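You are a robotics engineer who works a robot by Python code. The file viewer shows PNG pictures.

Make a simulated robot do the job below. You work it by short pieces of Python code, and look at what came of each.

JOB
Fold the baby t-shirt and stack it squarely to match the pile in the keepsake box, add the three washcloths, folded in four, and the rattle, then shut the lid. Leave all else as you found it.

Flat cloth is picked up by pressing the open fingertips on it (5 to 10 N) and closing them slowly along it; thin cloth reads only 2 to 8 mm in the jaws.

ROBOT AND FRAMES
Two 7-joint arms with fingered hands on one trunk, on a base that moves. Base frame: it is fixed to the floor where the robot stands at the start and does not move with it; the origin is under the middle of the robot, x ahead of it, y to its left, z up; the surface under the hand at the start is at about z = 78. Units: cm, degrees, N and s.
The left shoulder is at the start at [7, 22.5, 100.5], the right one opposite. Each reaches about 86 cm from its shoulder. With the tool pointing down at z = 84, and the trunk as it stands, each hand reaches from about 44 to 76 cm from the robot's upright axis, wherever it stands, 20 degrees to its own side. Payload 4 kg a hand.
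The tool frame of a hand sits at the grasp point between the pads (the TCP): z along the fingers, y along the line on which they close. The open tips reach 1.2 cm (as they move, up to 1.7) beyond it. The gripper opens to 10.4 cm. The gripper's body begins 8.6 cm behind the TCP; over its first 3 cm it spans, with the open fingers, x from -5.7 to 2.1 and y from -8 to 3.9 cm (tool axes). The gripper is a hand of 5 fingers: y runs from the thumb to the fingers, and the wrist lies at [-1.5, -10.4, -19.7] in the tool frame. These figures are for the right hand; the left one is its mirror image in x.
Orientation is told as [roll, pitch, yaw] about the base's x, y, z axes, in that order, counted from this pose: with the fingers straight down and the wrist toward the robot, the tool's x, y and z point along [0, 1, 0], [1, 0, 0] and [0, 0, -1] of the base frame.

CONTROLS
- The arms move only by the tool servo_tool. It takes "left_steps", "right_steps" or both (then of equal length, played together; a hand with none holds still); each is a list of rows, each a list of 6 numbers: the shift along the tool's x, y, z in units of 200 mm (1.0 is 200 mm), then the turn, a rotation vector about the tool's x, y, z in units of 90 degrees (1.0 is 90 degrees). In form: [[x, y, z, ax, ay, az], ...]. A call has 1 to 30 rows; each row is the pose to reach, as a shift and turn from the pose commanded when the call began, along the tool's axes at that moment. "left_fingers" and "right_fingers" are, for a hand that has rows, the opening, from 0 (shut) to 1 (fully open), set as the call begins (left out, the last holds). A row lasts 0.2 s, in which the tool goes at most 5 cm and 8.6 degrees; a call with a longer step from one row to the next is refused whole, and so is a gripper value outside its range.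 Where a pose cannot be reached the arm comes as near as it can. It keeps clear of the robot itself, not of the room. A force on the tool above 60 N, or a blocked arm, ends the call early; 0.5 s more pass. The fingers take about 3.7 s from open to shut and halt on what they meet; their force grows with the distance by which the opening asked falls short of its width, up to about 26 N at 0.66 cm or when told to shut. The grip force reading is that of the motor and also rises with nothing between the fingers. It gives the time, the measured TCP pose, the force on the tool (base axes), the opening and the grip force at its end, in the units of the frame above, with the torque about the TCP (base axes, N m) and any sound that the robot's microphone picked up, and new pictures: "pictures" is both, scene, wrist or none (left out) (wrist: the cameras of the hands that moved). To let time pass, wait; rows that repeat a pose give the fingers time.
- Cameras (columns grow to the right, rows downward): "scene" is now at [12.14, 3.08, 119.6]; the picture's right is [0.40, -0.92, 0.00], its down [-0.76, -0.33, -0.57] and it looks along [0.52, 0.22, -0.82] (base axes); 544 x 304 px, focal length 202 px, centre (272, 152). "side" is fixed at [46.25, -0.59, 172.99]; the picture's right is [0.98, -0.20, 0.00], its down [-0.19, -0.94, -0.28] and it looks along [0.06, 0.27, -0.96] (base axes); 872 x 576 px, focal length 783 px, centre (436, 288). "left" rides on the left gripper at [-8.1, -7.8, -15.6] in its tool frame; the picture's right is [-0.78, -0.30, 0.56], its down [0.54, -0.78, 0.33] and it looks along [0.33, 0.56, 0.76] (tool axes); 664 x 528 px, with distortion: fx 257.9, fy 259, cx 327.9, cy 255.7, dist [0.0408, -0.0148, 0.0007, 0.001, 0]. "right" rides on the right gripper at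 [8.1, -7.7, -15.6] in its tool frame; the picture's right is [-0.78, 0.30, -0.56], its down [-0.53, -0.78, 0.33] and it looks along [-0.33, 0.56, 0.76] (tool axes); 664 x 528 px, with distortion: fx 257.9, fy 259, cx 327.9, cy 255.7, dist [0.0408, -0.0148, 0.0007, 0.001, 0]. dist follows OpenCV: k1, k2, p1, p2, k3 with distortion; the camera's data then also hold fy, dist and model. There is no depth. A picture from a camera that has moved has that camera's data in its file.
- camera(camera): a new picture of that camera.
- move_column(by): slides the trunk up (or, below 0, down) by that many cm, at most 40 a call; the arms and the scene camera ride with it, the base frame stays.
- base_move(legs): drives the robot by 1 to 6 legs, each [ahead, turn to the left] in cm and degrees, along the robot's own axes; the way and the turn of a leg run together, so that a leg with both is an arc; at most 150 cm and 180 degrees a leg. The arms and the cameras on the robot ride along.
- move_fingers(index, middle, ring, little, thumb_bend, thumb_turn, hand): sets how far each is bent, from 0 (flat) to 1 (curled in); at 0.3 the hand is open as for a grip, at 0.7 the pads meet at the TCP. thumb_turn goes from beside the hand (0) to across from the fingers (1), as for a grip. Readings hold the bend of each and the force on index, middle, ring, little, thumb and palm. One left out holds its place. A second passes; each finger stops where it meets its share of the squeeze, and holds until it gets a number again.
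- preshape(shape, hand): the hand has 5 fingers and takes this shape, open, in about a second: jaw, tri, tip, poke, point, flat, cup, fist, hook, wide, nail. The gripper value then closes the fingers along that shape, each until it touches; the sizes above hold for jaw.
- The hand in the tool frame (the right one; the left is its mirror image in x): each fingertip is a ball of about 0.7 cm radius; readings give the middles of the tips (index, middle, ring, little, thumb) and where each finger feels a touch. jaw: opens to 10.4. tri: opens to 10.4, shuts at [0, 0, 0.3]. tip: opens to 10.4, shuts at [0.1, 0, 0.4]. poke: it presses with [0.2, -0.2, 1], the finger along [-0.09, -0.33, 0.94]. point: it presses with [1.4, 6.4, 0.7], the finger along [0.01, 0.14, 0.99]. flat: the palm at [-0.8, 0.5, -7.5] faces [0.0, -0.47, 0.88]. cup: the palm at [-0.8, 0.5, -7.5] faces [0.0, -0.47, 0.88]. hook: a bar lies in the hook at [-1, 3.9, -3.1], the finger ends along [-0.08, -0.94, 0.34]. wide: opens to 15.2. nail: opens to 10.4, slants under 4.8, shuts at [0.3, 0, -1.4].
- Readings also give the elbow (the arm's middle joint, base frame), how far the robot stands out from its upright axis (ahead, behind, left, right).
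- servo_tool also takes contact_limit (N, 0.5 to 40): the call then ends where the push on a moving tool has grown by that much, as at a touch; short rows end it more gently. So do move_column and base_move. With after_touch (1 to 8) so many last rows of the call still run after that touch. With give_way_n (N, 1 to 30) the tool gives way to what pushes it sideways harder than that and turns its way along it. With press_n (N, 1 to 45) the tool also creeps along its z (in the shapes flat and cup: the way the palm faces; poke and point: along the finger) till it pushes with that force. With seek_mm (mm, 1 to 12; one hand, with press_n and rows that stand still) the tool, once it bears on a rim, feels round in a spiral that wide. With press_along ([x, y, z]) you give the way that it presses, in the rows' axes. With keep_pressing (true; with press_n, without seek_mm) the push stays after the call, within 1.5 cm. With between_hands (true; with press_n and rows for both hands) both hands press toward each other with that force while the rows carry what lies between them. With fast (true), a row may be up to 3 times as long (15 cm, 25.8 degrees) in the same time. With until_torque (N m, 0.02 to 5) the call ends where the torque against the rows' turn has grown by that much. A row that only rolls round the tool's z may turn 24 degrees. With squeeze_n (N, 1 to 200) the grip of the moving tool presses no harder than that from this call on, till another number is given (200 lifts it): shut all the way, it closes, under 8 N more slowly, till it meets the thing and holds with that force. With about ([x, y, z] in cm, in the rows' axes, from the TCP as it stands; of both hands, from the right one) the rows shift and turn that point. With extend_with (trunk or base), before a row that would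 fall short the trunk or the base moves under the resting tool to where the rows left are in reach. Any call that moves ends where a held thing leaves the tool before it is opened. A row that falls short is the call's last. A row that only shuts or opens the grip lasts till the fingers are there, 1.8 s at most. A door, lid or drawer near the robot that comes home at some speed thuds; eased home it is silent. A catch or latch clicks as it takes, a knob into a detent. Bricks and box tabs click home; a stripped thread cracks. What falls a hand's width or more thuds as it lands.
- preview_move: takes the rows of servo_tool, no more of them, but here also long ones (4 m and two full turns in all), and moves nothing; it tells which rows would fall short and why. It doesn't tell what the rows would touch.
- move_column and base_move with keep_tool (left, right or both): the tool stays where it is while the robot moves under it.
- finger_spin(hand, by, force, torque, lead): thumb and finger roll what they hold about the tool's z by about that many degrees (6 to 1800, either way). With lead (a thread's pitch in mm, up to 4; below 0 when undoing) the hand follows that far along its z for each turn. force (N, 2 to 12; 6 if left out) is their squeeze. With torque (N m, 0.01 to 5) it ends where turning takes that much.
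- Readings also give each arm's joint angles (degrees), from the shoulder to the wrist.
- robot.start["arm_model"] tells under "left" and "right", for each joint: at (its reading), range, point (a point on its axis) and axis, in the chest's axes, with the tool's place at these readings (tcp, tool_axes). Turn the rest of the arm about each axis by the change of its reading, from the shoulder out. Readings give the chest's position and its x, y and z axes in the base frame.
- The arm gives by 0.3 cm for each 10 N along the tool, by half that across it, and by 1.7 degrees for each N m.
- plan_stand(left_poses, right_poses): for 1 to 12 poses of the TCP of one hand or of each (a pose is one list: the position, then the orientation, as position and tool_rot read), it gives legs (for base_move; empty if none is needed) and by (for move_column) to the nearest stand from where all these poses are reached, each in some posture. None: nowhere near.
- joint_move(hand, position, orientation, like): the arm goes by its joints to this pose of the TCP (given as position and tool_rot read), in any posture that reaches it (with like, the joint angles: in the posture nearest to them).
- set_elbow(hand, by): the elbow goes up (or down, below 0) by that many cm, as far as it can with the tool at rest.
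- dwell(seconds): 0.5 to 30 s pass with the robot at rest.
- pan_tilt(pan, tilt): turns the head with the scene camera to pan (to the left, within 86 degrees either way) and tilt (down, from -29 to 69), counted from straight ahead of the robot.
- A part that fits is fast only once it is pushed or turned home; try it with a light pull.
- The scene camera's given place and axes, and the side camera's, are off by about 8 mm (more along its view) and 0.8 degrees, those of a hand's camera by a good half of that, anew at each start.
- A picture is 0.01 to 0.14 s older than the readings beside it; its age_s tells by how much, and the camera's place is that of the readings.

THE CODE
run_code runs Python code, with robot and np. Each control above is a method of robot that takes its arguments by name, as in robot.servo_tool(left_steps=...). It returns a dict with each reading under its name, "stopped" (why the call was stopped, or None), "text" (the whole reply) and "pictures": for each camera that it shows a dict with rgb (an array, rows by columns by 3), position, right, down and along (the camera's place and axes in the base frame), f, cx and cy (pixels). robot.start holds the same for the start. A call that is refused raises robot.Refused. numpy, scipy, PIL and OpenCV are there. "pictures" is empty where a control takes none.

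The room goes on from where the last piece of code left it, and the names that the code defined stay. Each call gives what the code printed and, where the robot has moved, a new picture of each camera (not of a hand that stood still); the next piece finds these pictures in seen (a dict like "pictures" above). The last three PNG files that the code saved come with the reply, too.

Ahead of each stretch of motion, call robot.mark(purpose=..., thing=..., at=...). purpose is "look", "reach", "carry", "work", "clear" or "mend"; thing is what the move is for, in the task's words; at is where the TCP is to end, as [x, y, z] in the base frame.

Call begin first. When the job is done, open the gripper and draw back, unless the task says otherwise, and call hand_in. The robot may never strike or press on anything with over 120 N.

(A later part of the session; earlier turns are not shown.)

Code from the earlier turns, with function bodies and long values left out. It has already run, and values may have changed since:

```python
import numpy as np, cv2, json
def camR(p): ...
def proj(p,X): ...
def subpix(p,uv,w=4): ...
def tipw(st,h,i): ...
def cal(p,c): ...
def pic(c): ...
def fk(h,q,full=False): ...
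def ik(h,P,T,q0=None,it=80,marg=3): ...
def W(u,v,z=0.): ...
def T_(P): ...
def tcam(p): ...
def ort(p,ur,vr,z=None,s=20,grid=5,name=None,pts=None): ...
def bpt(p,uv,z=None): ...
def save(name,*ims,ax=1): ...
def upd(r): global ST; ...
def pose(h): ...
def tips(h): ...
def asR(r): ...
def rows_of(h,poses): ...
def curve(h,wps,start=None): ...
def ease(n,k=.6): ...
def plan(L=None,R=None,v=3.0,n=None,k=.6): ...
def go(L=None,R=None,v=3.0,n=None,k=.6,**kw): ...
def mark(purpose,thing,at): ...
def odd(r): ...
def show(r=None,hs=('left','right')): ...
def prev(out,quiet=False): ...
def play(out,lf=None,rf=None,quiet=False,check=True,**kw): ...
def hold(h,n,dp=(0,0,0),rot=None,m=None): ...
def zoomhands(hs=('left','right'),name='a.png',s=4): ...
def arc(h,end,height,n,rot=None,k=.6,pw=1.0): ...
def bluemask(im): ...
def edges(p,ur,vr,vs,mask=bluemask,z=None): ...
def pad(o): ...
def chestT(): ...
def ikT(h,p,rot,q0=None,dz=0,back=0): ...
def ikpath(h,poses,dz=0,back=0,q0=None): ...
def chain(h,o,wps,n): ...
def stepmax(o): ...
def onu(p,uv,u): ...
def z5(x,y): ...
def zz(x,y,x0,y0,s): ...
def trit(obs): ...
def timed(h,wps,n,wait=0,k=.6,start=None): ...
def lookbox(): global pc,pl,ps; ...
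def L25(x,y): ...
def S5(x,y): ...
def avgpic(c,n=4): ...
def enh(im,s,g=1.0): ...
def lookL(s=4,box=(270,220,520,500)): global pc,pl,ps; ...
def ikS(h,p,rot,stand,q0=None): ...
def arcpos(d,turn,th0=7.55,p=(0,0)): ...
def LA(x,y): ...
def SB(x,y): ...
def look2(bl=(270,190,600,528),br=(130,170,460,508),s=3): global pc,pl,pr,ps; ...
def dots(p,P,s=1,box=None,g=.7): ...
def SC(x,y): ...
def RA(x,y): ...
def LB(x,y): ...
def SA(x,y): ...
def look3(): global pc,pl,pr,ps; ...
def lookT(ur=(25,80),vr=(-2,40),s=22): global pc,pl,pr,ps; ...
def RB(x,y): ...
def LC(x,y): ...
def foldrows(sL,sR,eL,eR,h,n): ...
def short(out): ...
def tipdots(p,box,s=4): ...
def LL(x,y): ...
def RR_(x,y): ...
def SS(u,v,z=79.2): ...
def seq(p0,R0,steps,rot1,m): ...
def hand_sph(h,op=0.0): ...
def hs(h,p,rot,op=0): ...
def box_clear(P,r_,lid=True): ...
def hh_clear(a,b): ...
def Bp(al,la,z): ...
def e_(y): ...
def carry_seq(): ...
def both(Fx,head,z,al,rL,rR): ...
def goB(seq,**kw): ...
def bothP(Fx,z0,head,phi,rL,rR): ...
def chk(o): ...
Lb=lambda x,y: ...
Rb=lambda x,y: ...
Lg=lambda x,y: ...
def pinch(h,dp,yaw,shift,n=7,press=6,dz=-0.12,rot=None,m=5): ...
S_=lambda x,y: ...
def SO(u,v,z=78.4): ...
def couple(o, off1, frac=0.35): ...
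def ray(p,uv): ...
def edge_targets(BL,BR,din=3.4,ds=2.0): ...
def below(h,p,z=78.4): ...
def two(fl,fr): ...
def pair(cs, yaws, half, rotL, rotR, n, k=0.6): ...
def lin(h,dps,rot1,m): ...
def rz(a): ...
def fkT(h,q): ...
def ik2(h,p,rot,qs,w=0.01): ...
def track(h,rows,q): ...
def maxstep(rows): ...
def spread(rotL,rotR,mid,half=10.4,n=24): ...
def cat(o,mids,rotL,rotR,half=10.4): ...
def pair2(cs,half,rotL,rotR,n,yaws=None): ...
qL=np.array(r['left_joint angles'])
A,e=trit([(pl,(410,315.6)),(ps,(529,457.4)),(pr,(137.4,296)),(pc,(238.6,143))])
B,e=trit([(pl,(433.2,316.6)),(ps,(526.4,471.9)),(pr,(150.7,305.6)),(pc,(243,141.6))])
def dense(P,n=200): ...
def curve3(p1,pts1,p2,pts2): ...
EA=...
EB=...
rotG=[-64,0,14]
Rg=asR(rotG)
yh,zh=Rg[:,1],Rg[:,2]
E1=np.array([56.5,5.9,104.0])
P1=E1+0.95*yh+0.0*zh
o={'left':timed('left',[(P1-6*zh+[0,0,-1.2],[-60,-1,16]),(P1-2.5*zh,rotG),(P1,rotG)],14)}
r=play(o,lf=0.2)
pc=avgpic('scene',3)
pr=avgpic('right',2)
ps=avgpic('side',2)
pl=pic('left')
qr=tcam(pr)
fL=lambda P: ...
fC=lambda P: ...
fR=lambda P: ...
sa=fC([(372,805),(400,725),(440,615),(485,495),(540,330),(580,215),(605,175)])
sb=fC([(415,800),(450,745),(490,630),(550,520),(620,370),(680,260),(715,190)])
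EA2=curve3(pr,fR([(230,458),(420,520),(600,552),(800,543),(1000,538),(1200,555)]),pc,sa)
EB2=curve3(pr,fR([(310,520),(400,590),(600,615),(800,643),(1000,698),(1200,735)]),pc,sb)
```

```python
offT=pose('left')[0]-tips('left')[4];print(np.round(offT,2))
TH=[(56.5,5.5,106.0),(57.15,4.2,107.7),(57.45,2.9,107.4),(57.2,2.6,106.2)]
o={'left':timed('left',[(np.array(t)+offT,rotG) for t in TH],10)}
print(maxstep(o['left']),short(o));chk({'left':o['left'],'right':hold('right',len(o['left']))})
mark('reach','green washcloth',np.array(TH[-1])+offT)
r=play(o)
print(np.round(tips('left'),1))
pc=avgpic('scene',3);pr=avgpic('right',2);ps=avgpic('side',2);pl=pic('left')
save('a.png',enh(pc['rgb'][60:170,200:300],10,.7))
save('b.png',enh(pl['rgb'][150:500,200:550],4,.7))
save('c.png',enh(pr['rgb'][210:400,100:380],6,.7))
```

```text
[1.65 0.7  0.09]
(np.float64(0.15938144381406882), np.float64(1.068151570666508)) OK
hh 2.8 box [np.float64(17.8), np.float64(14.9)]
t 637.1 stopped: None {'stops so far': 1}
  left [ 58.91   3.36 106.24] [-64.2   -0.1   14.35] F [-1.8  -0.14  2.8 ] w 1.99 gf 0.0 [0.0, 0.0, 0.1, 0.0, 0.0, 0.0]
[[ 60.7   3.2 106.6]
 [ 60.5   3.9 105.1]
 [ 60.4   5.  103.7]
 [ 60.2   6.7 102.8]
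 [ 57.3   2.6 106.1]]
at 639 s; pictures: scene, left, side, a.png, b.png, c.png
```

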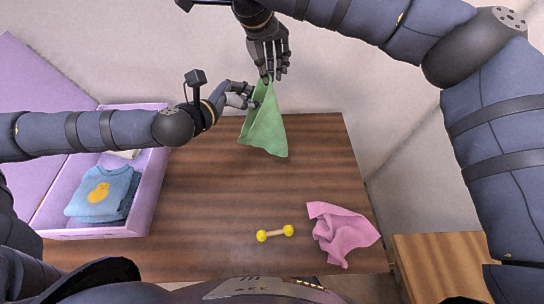

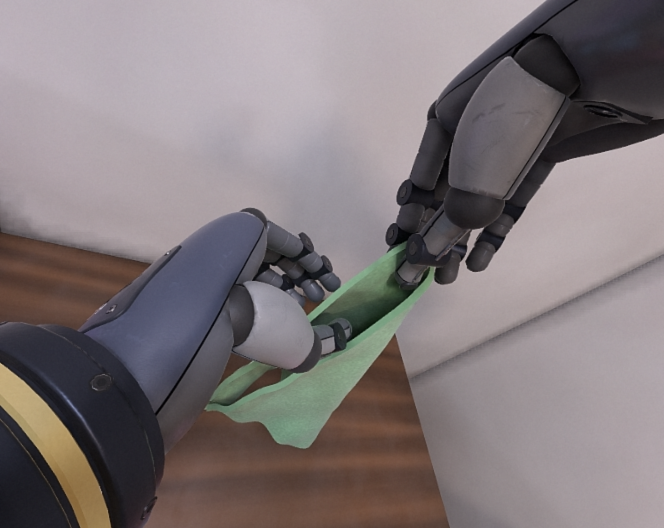

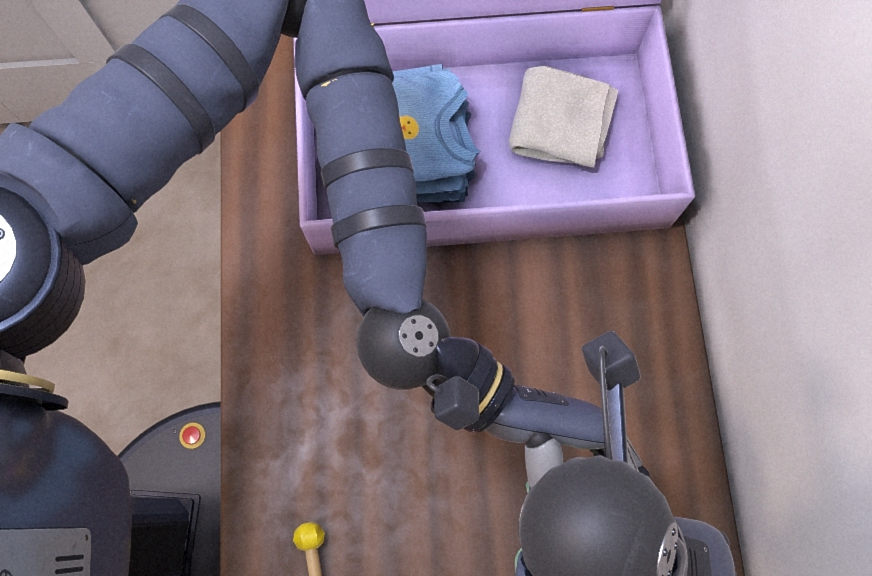

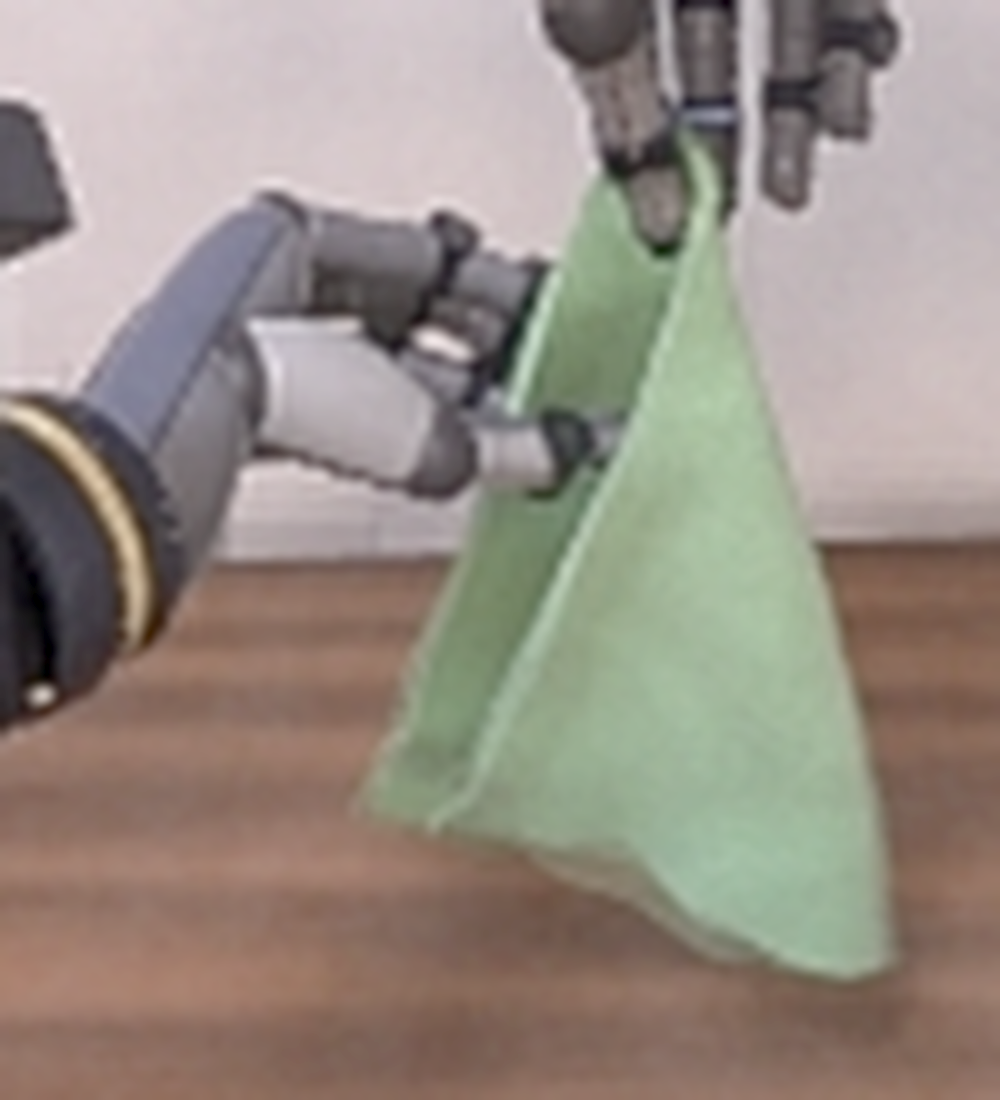

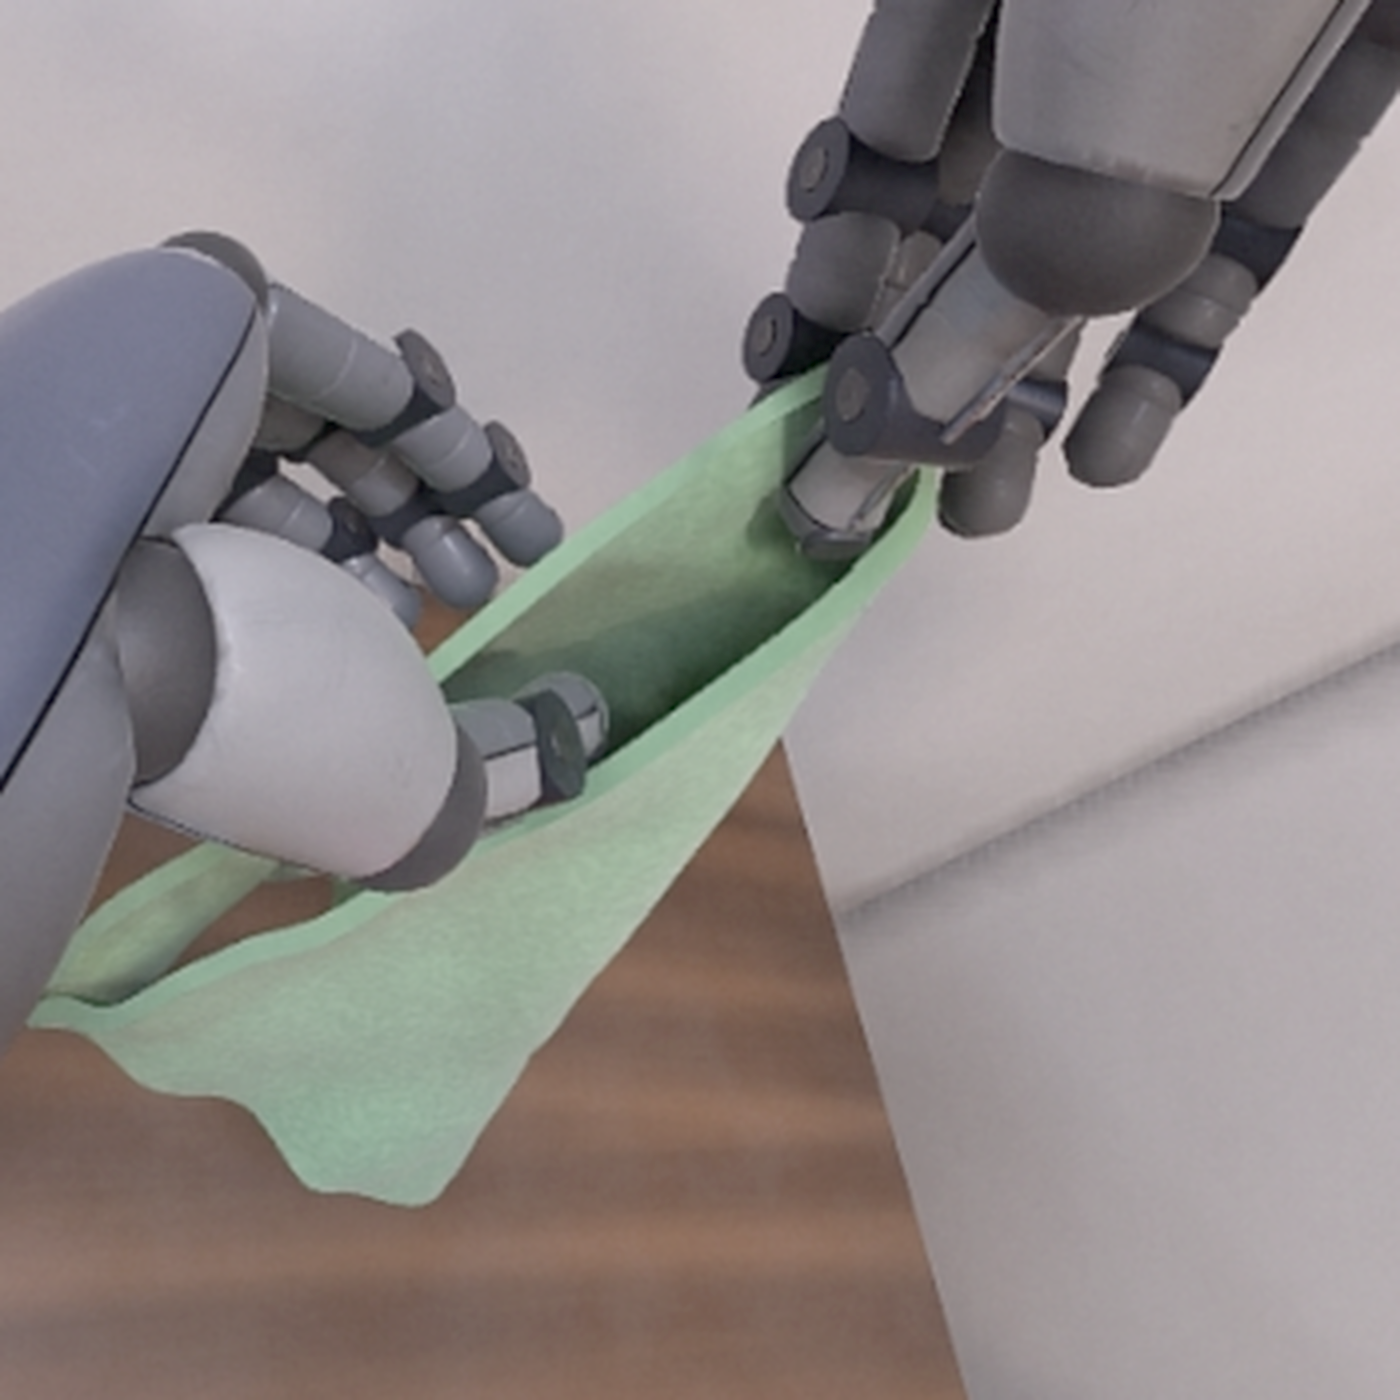

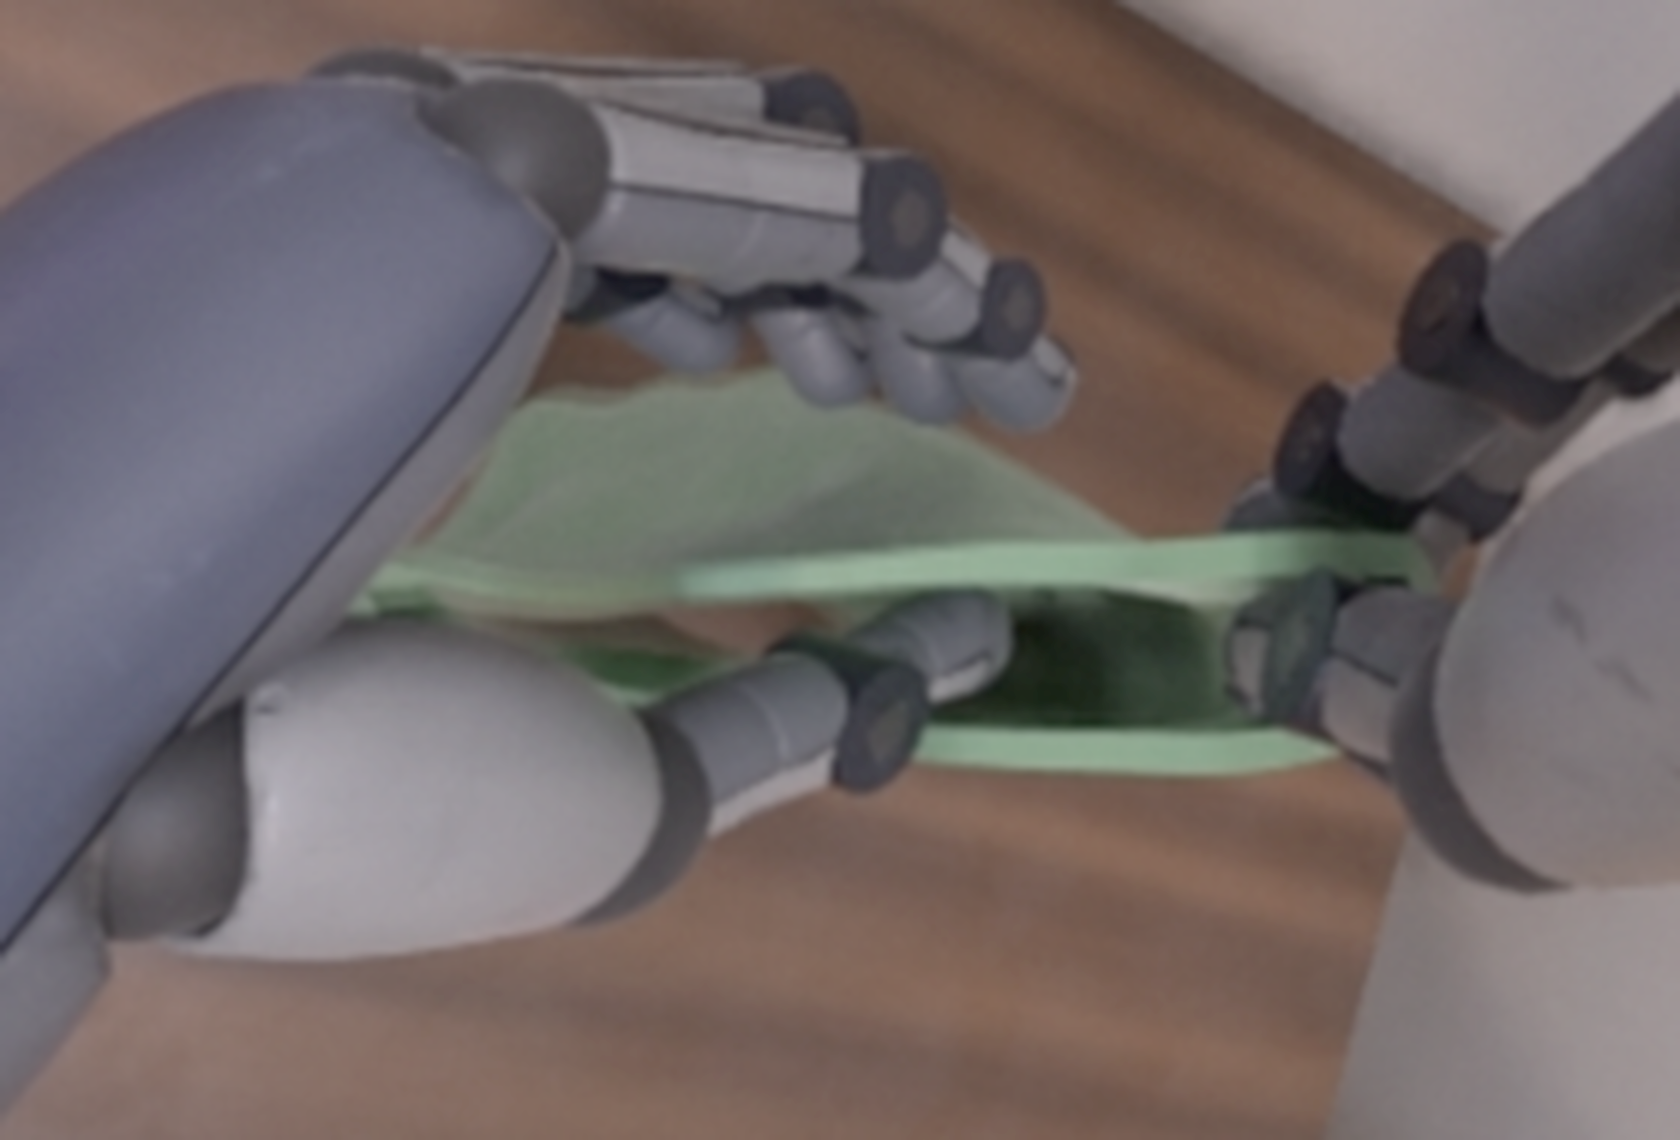

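```python
TH=[(56.5,3.4,103.3),(55.7,4.7,99.9),(55.3,6.1,96.3),(55.2,7.9,93.3)]
o={'left':timed('left',[(np.array(t)+offT,rotG) for t in TH],13)}
print(maxstep(o['left']),short(o),np.round(track('left',o['left'],np.array(r['left_joint angles']))[-1]))
mark('reach','green washcloth',np.array(TH[-1])+offT)
r=play(o)
print(np.round(tips('left'),1))
pc=avgpic('scene',3);pr=avgpic('right',2);ps=avgpic('side',2);pl=pic('left')
save('a.png',enh(pc['rgb'][60:170,200:300],10,.7),enh(ps['rgb'][400:520,480:600],8,.7))
save('b.png',enh(pl['rgb'][150:500,200:550],4,.7))
save('c.png',enh(pr['rgb'][210:400,60:340],6,.7))
```

```text
(np.float64(0.14231990695172608), np.float64(1.4126493391694588)) OK [ 53.  66. -94. 124. -30. -35. 172.]
t 644.0 stopped: None {'stops so far': 1}
  left [56.81  8.6  93.4 ] [-64.2   -0.1   13.75] F [-1.3  -1.58  0.9 ] w 1.99 gf 0.2 [0.0, 0.0, 0.1, 0.0, 0.0, 0.0]
[[58.6  8.4 93.8]
 [58.4  9.1 92.2]
 [58.3 10.3 90.8]
 [58.1 11.9 90. ]
 [55.2  7.9 93.3]]
at 644 s; pictures: scene, left, side, a.png, b.png, c.png
```

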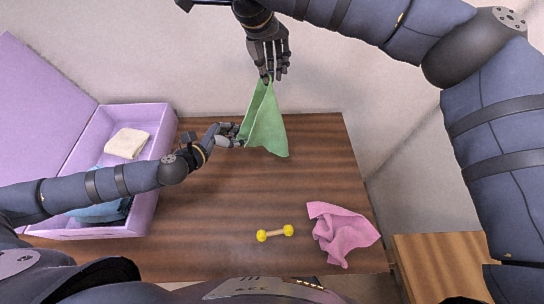

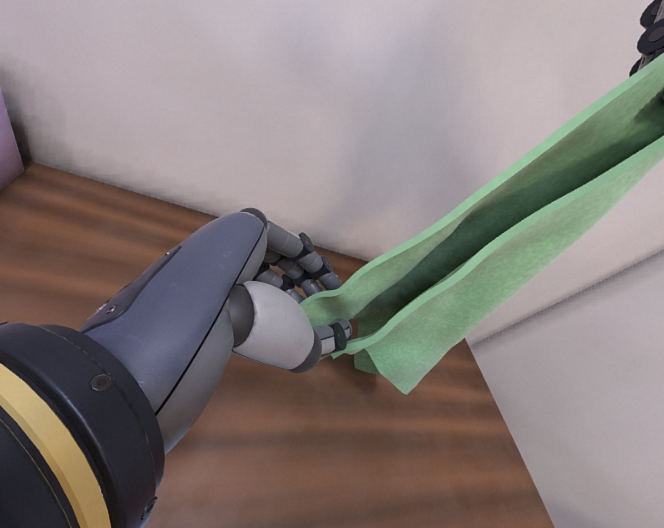

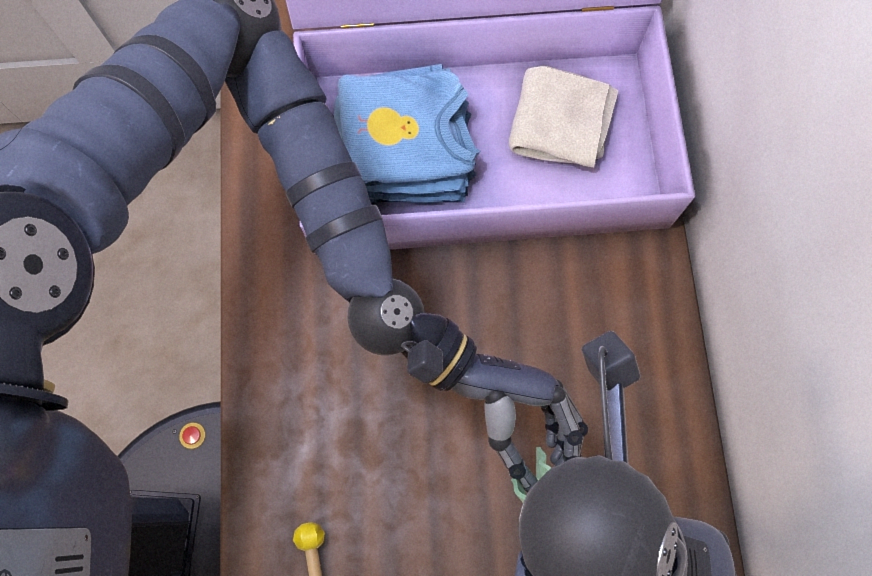

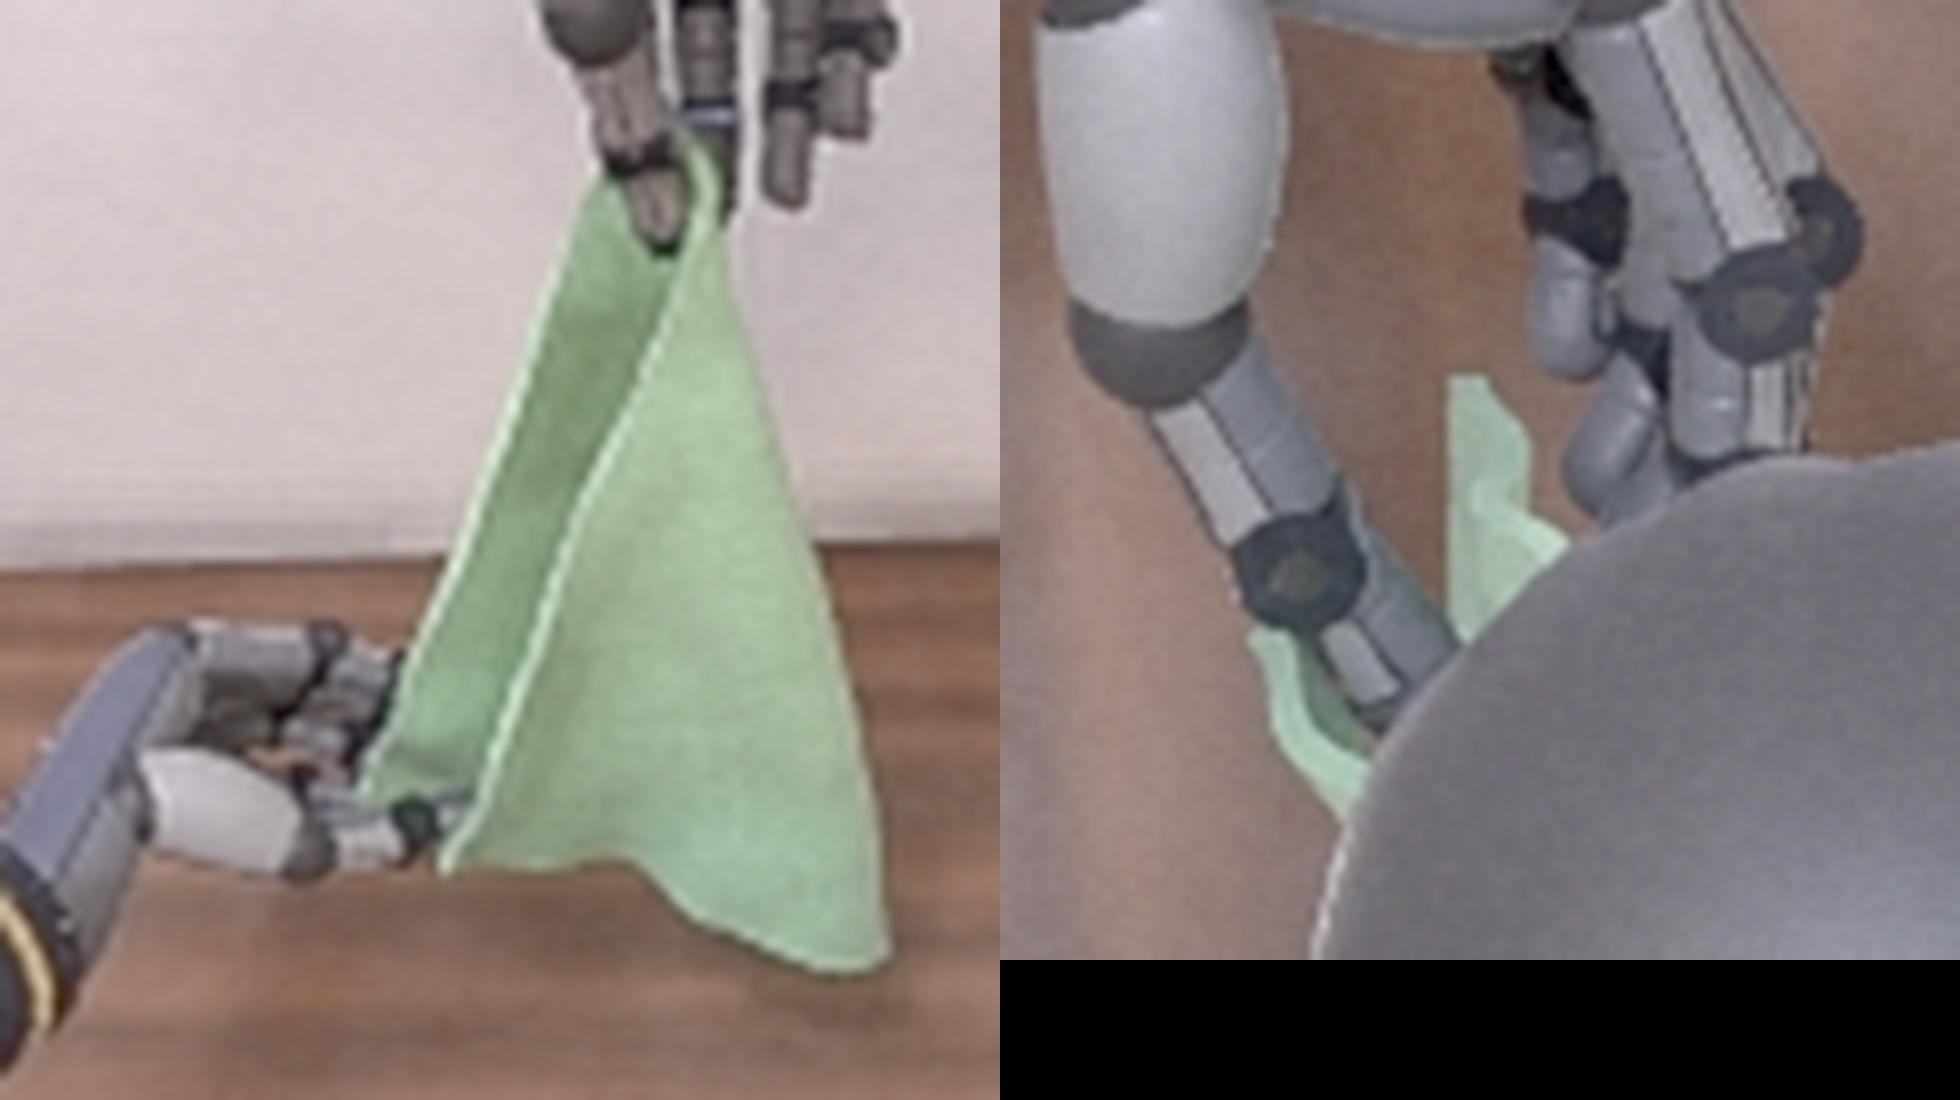

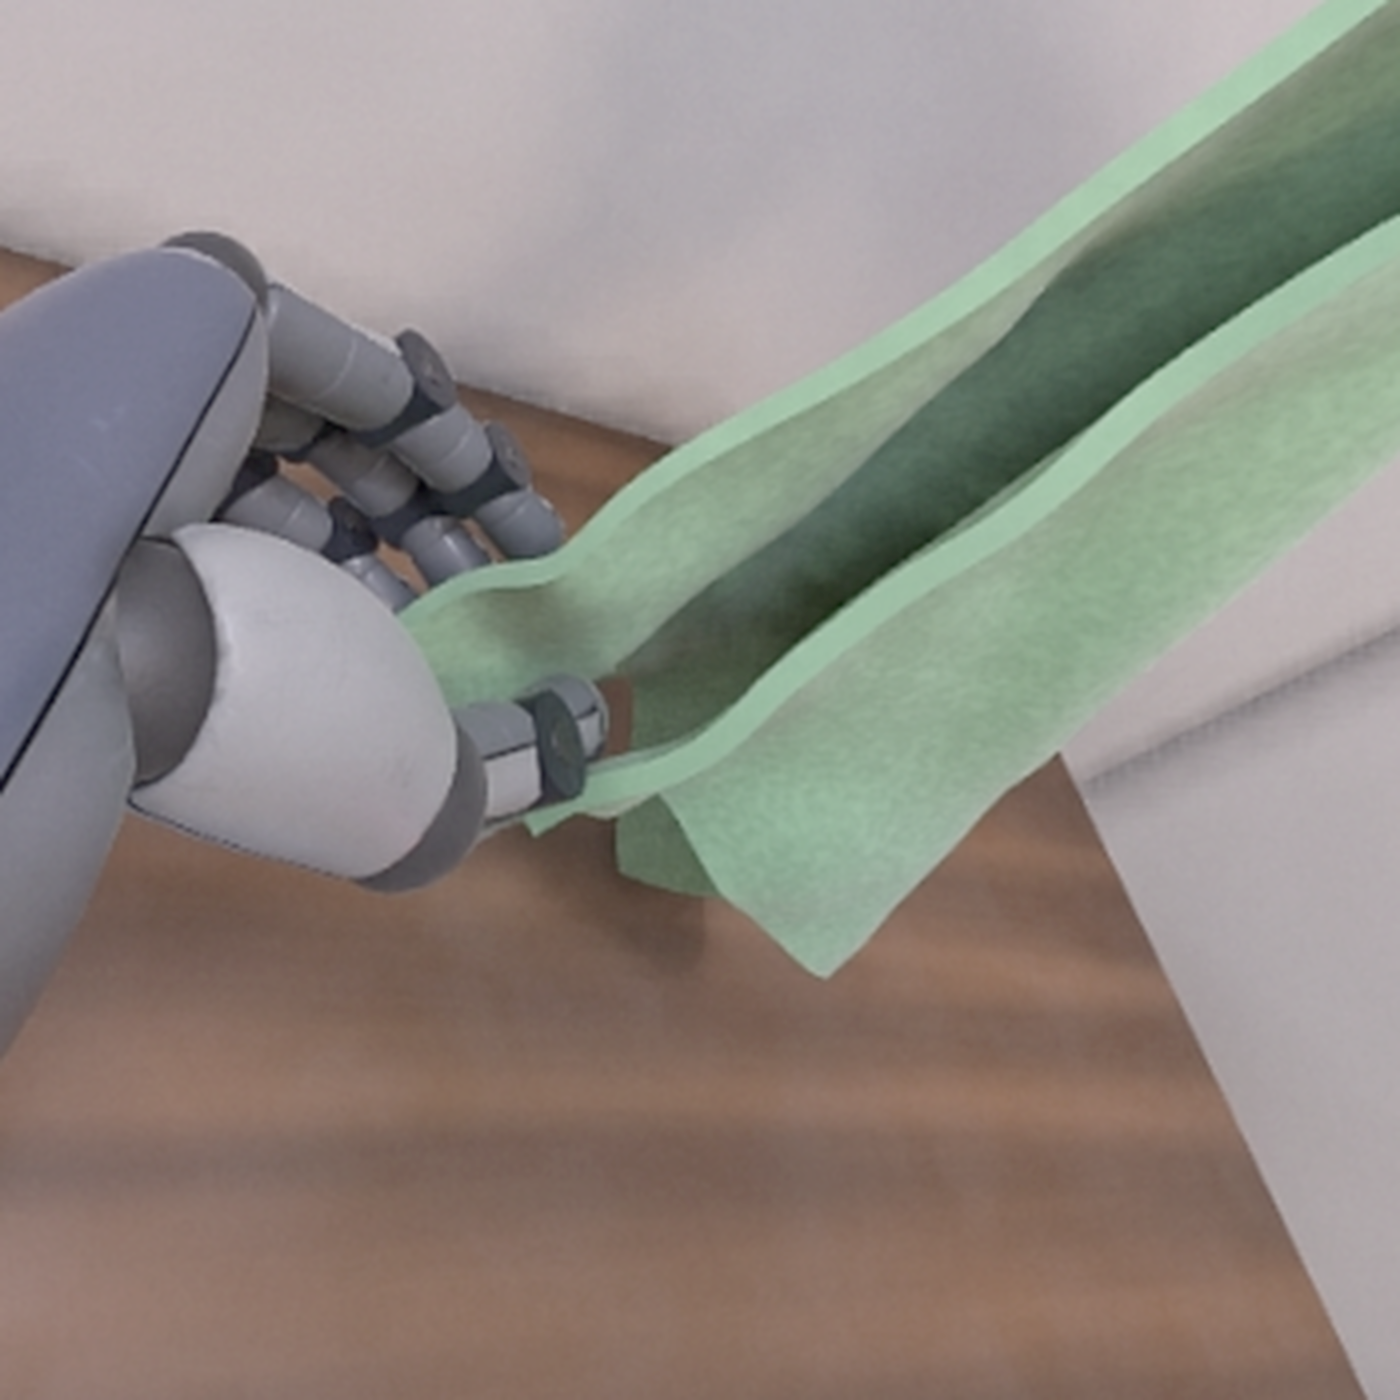

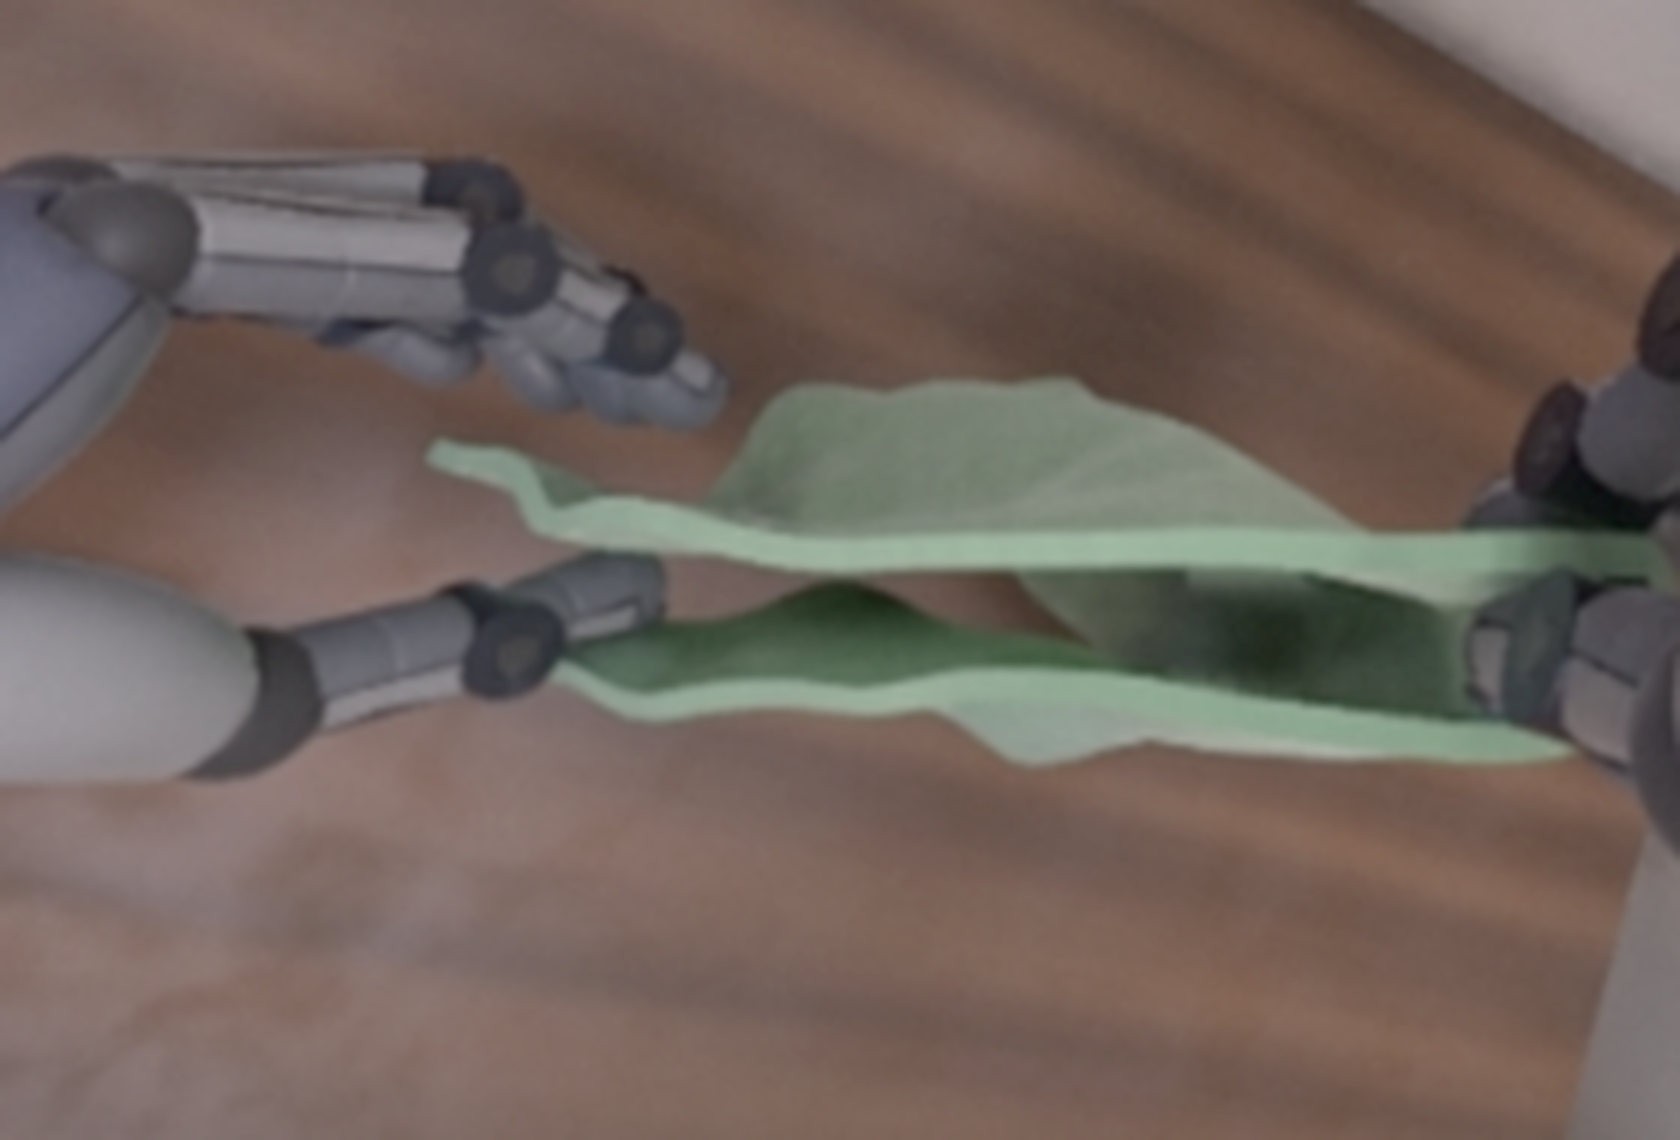

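```python
A,e=trit([(ps,(538.1,446.6)),(pr,(131.8,285)),(pc,(235.8,139.9))]);print(A,e)
p0,R0=pose('left');print(np.round((A-p0)@R0,2))
G=A+1.6*np.array([0.03,-.36,.93])+1.6*np.array([0,-.94,-.33]);print(G, np.round((G-p0)@R0,2))
```

```text
[56.38 11.29 92.33] [[0.2, 0.4], [1.1, 0.1], [-0.5, 0.1]]
[ 2.15  0.22 -1.98]
[56.43  9.21 93.29] [ 0.4  -0.23 -0.57]
at 644 s; pictures: none, as the robot has not moved
```

```python
dp=R0@np.array([0.15,-0.25,-0.5])
mark('reach','green washcloth',p0+dp)
r=play({'left':hold('left',6,dp,m=3)},lf=0)
qL=np.array(r['left_joint angles']);qR=np.array(r['right_joint angles'])
o=spread([-5,-15,-3],[28,-15,2],(65,13,105.3),half=10.35,n=20)
print(maxstep(o['left']),maxstep(o['right']),short(o));chk(o)
print(np.round(track('left',o['left'],qL)[::4]));print(np.round(track('right',o['right'],qR)[::4]))
pl=pic('left');pr=pic('right')
save('b.png',enh(pl['rgb'][150:500,200:550],3,.7),enh(pr['rgb'][210:400,60:340],4,.7))
```

```text
t 646.1 stopped: None {'stops so far': 1}
  left [56.45  9.03 93.53] [-64.2   -0.1   13.85] F [-1.98 -0.26  1.2 ] w 0.0 gf 25.6 [0.1, 0.0, 0.0, 0.0, 0.0, 0.1]
(np.float64(3.7945728125840756), np.float64(1.2617018665924948)) (np.float64(3.018542575054396), np.float64(0.5909297169890084)) OK
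hh 11.3 box [np.float64(12.0), np.float64(11.4)]
[[ 30.  66. -67. 125. -19. -30. 153.]
 [ 42.  72. -73. 127.  -3. -32. 136.]
 [ 56.  76. -77. 128.  19. -37. 111.]
 [ 66.  76. -78. 127.  34. -47.  89.]
 [ 73.  75. -77. 125.  41. -56.  74.]]
[[  98.    2.  -80.   83.   69. -105.   75.]
 [  95.    7.  -79.   90.   65.  -98.   77.]
 [  90.   13.  -78.   97.   58.  -87.   79.]
 [  84.   19.  -78.  102.   49.  -75.   81.]
 [  78.   23.  -78.  104.   40.  -63.   83.]]
at 647 s; pictures: scene, left, side
```

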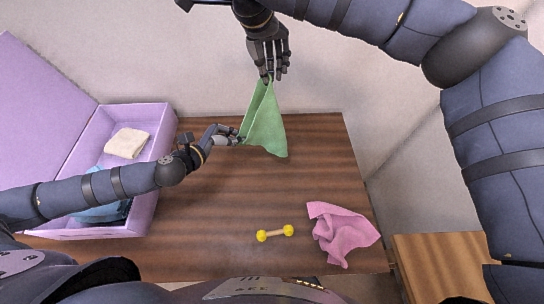

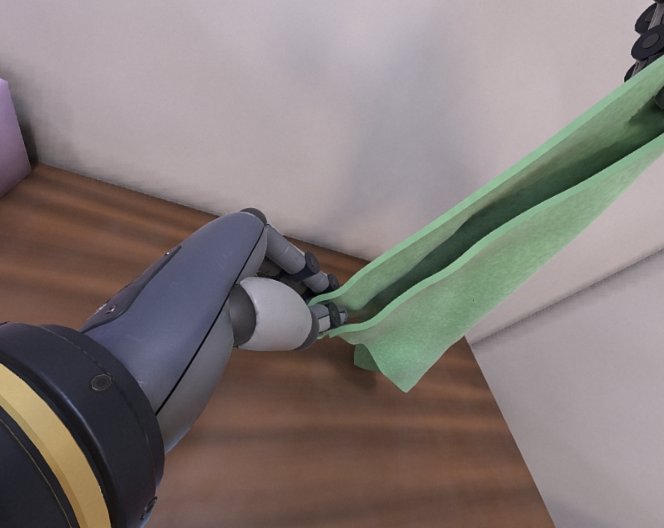

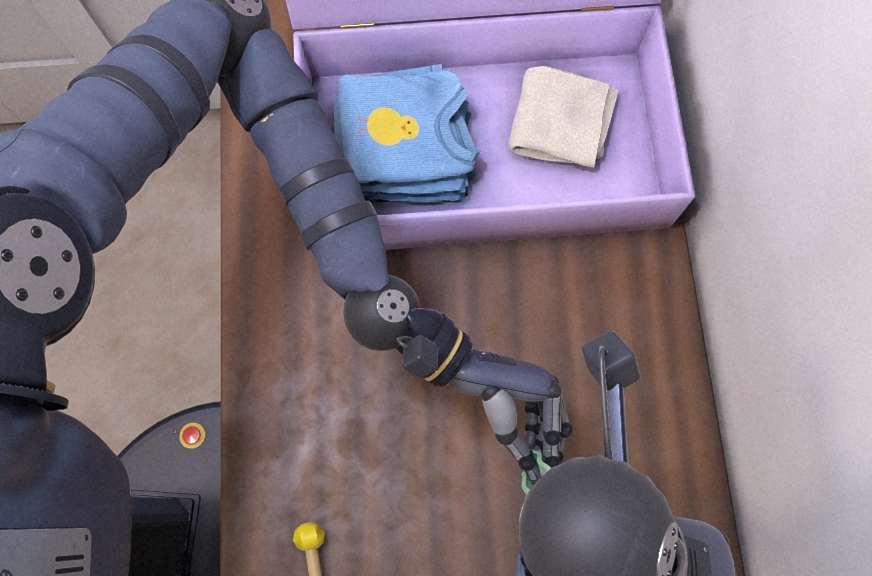

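```python
o=spread([-5,-15,-3],[28,-15,2],(65,13,106.3),half=10.35,n=20)
mark('work','green washcloth',(65,23.35,106.3))
r=play(o)
pc=avgpic('scene',3);pr=pic('right');ps=pic('side');pl=pic('left')
save('a.png',enh(pc['rgb'][40:200,140:320],6,.7))
save('b.png',enh(pl['rgb'],1.5,.7),enh(pr['rgb'],1.5,.7))
save('c.png',enh(ps['rgb'][250:576,450:800],4,.7))
```

```text
t 651.3 stopped: None {'stops so far': 1}
  left [ 65.04  23.32 106.33] [ -5.   -14.8   -2.95] F [ 0.83  0.61 -1.6 ] w 0.0 gf 25.4 [0.1, 0.1, 0.0, 0.0, 0.0, 0.0]
  right [ 64.95   2.69 106.29] [ 28.2  -15.     1.85] F [ 0.02  2.12 -2.  ] w 0.0 gf 26.3 [0.0, 0.0, 0.0, 0.0, 0.0, 0.0]
at 653 s; pictures: scene, right, left, side, a.png, b.png, c.png
```

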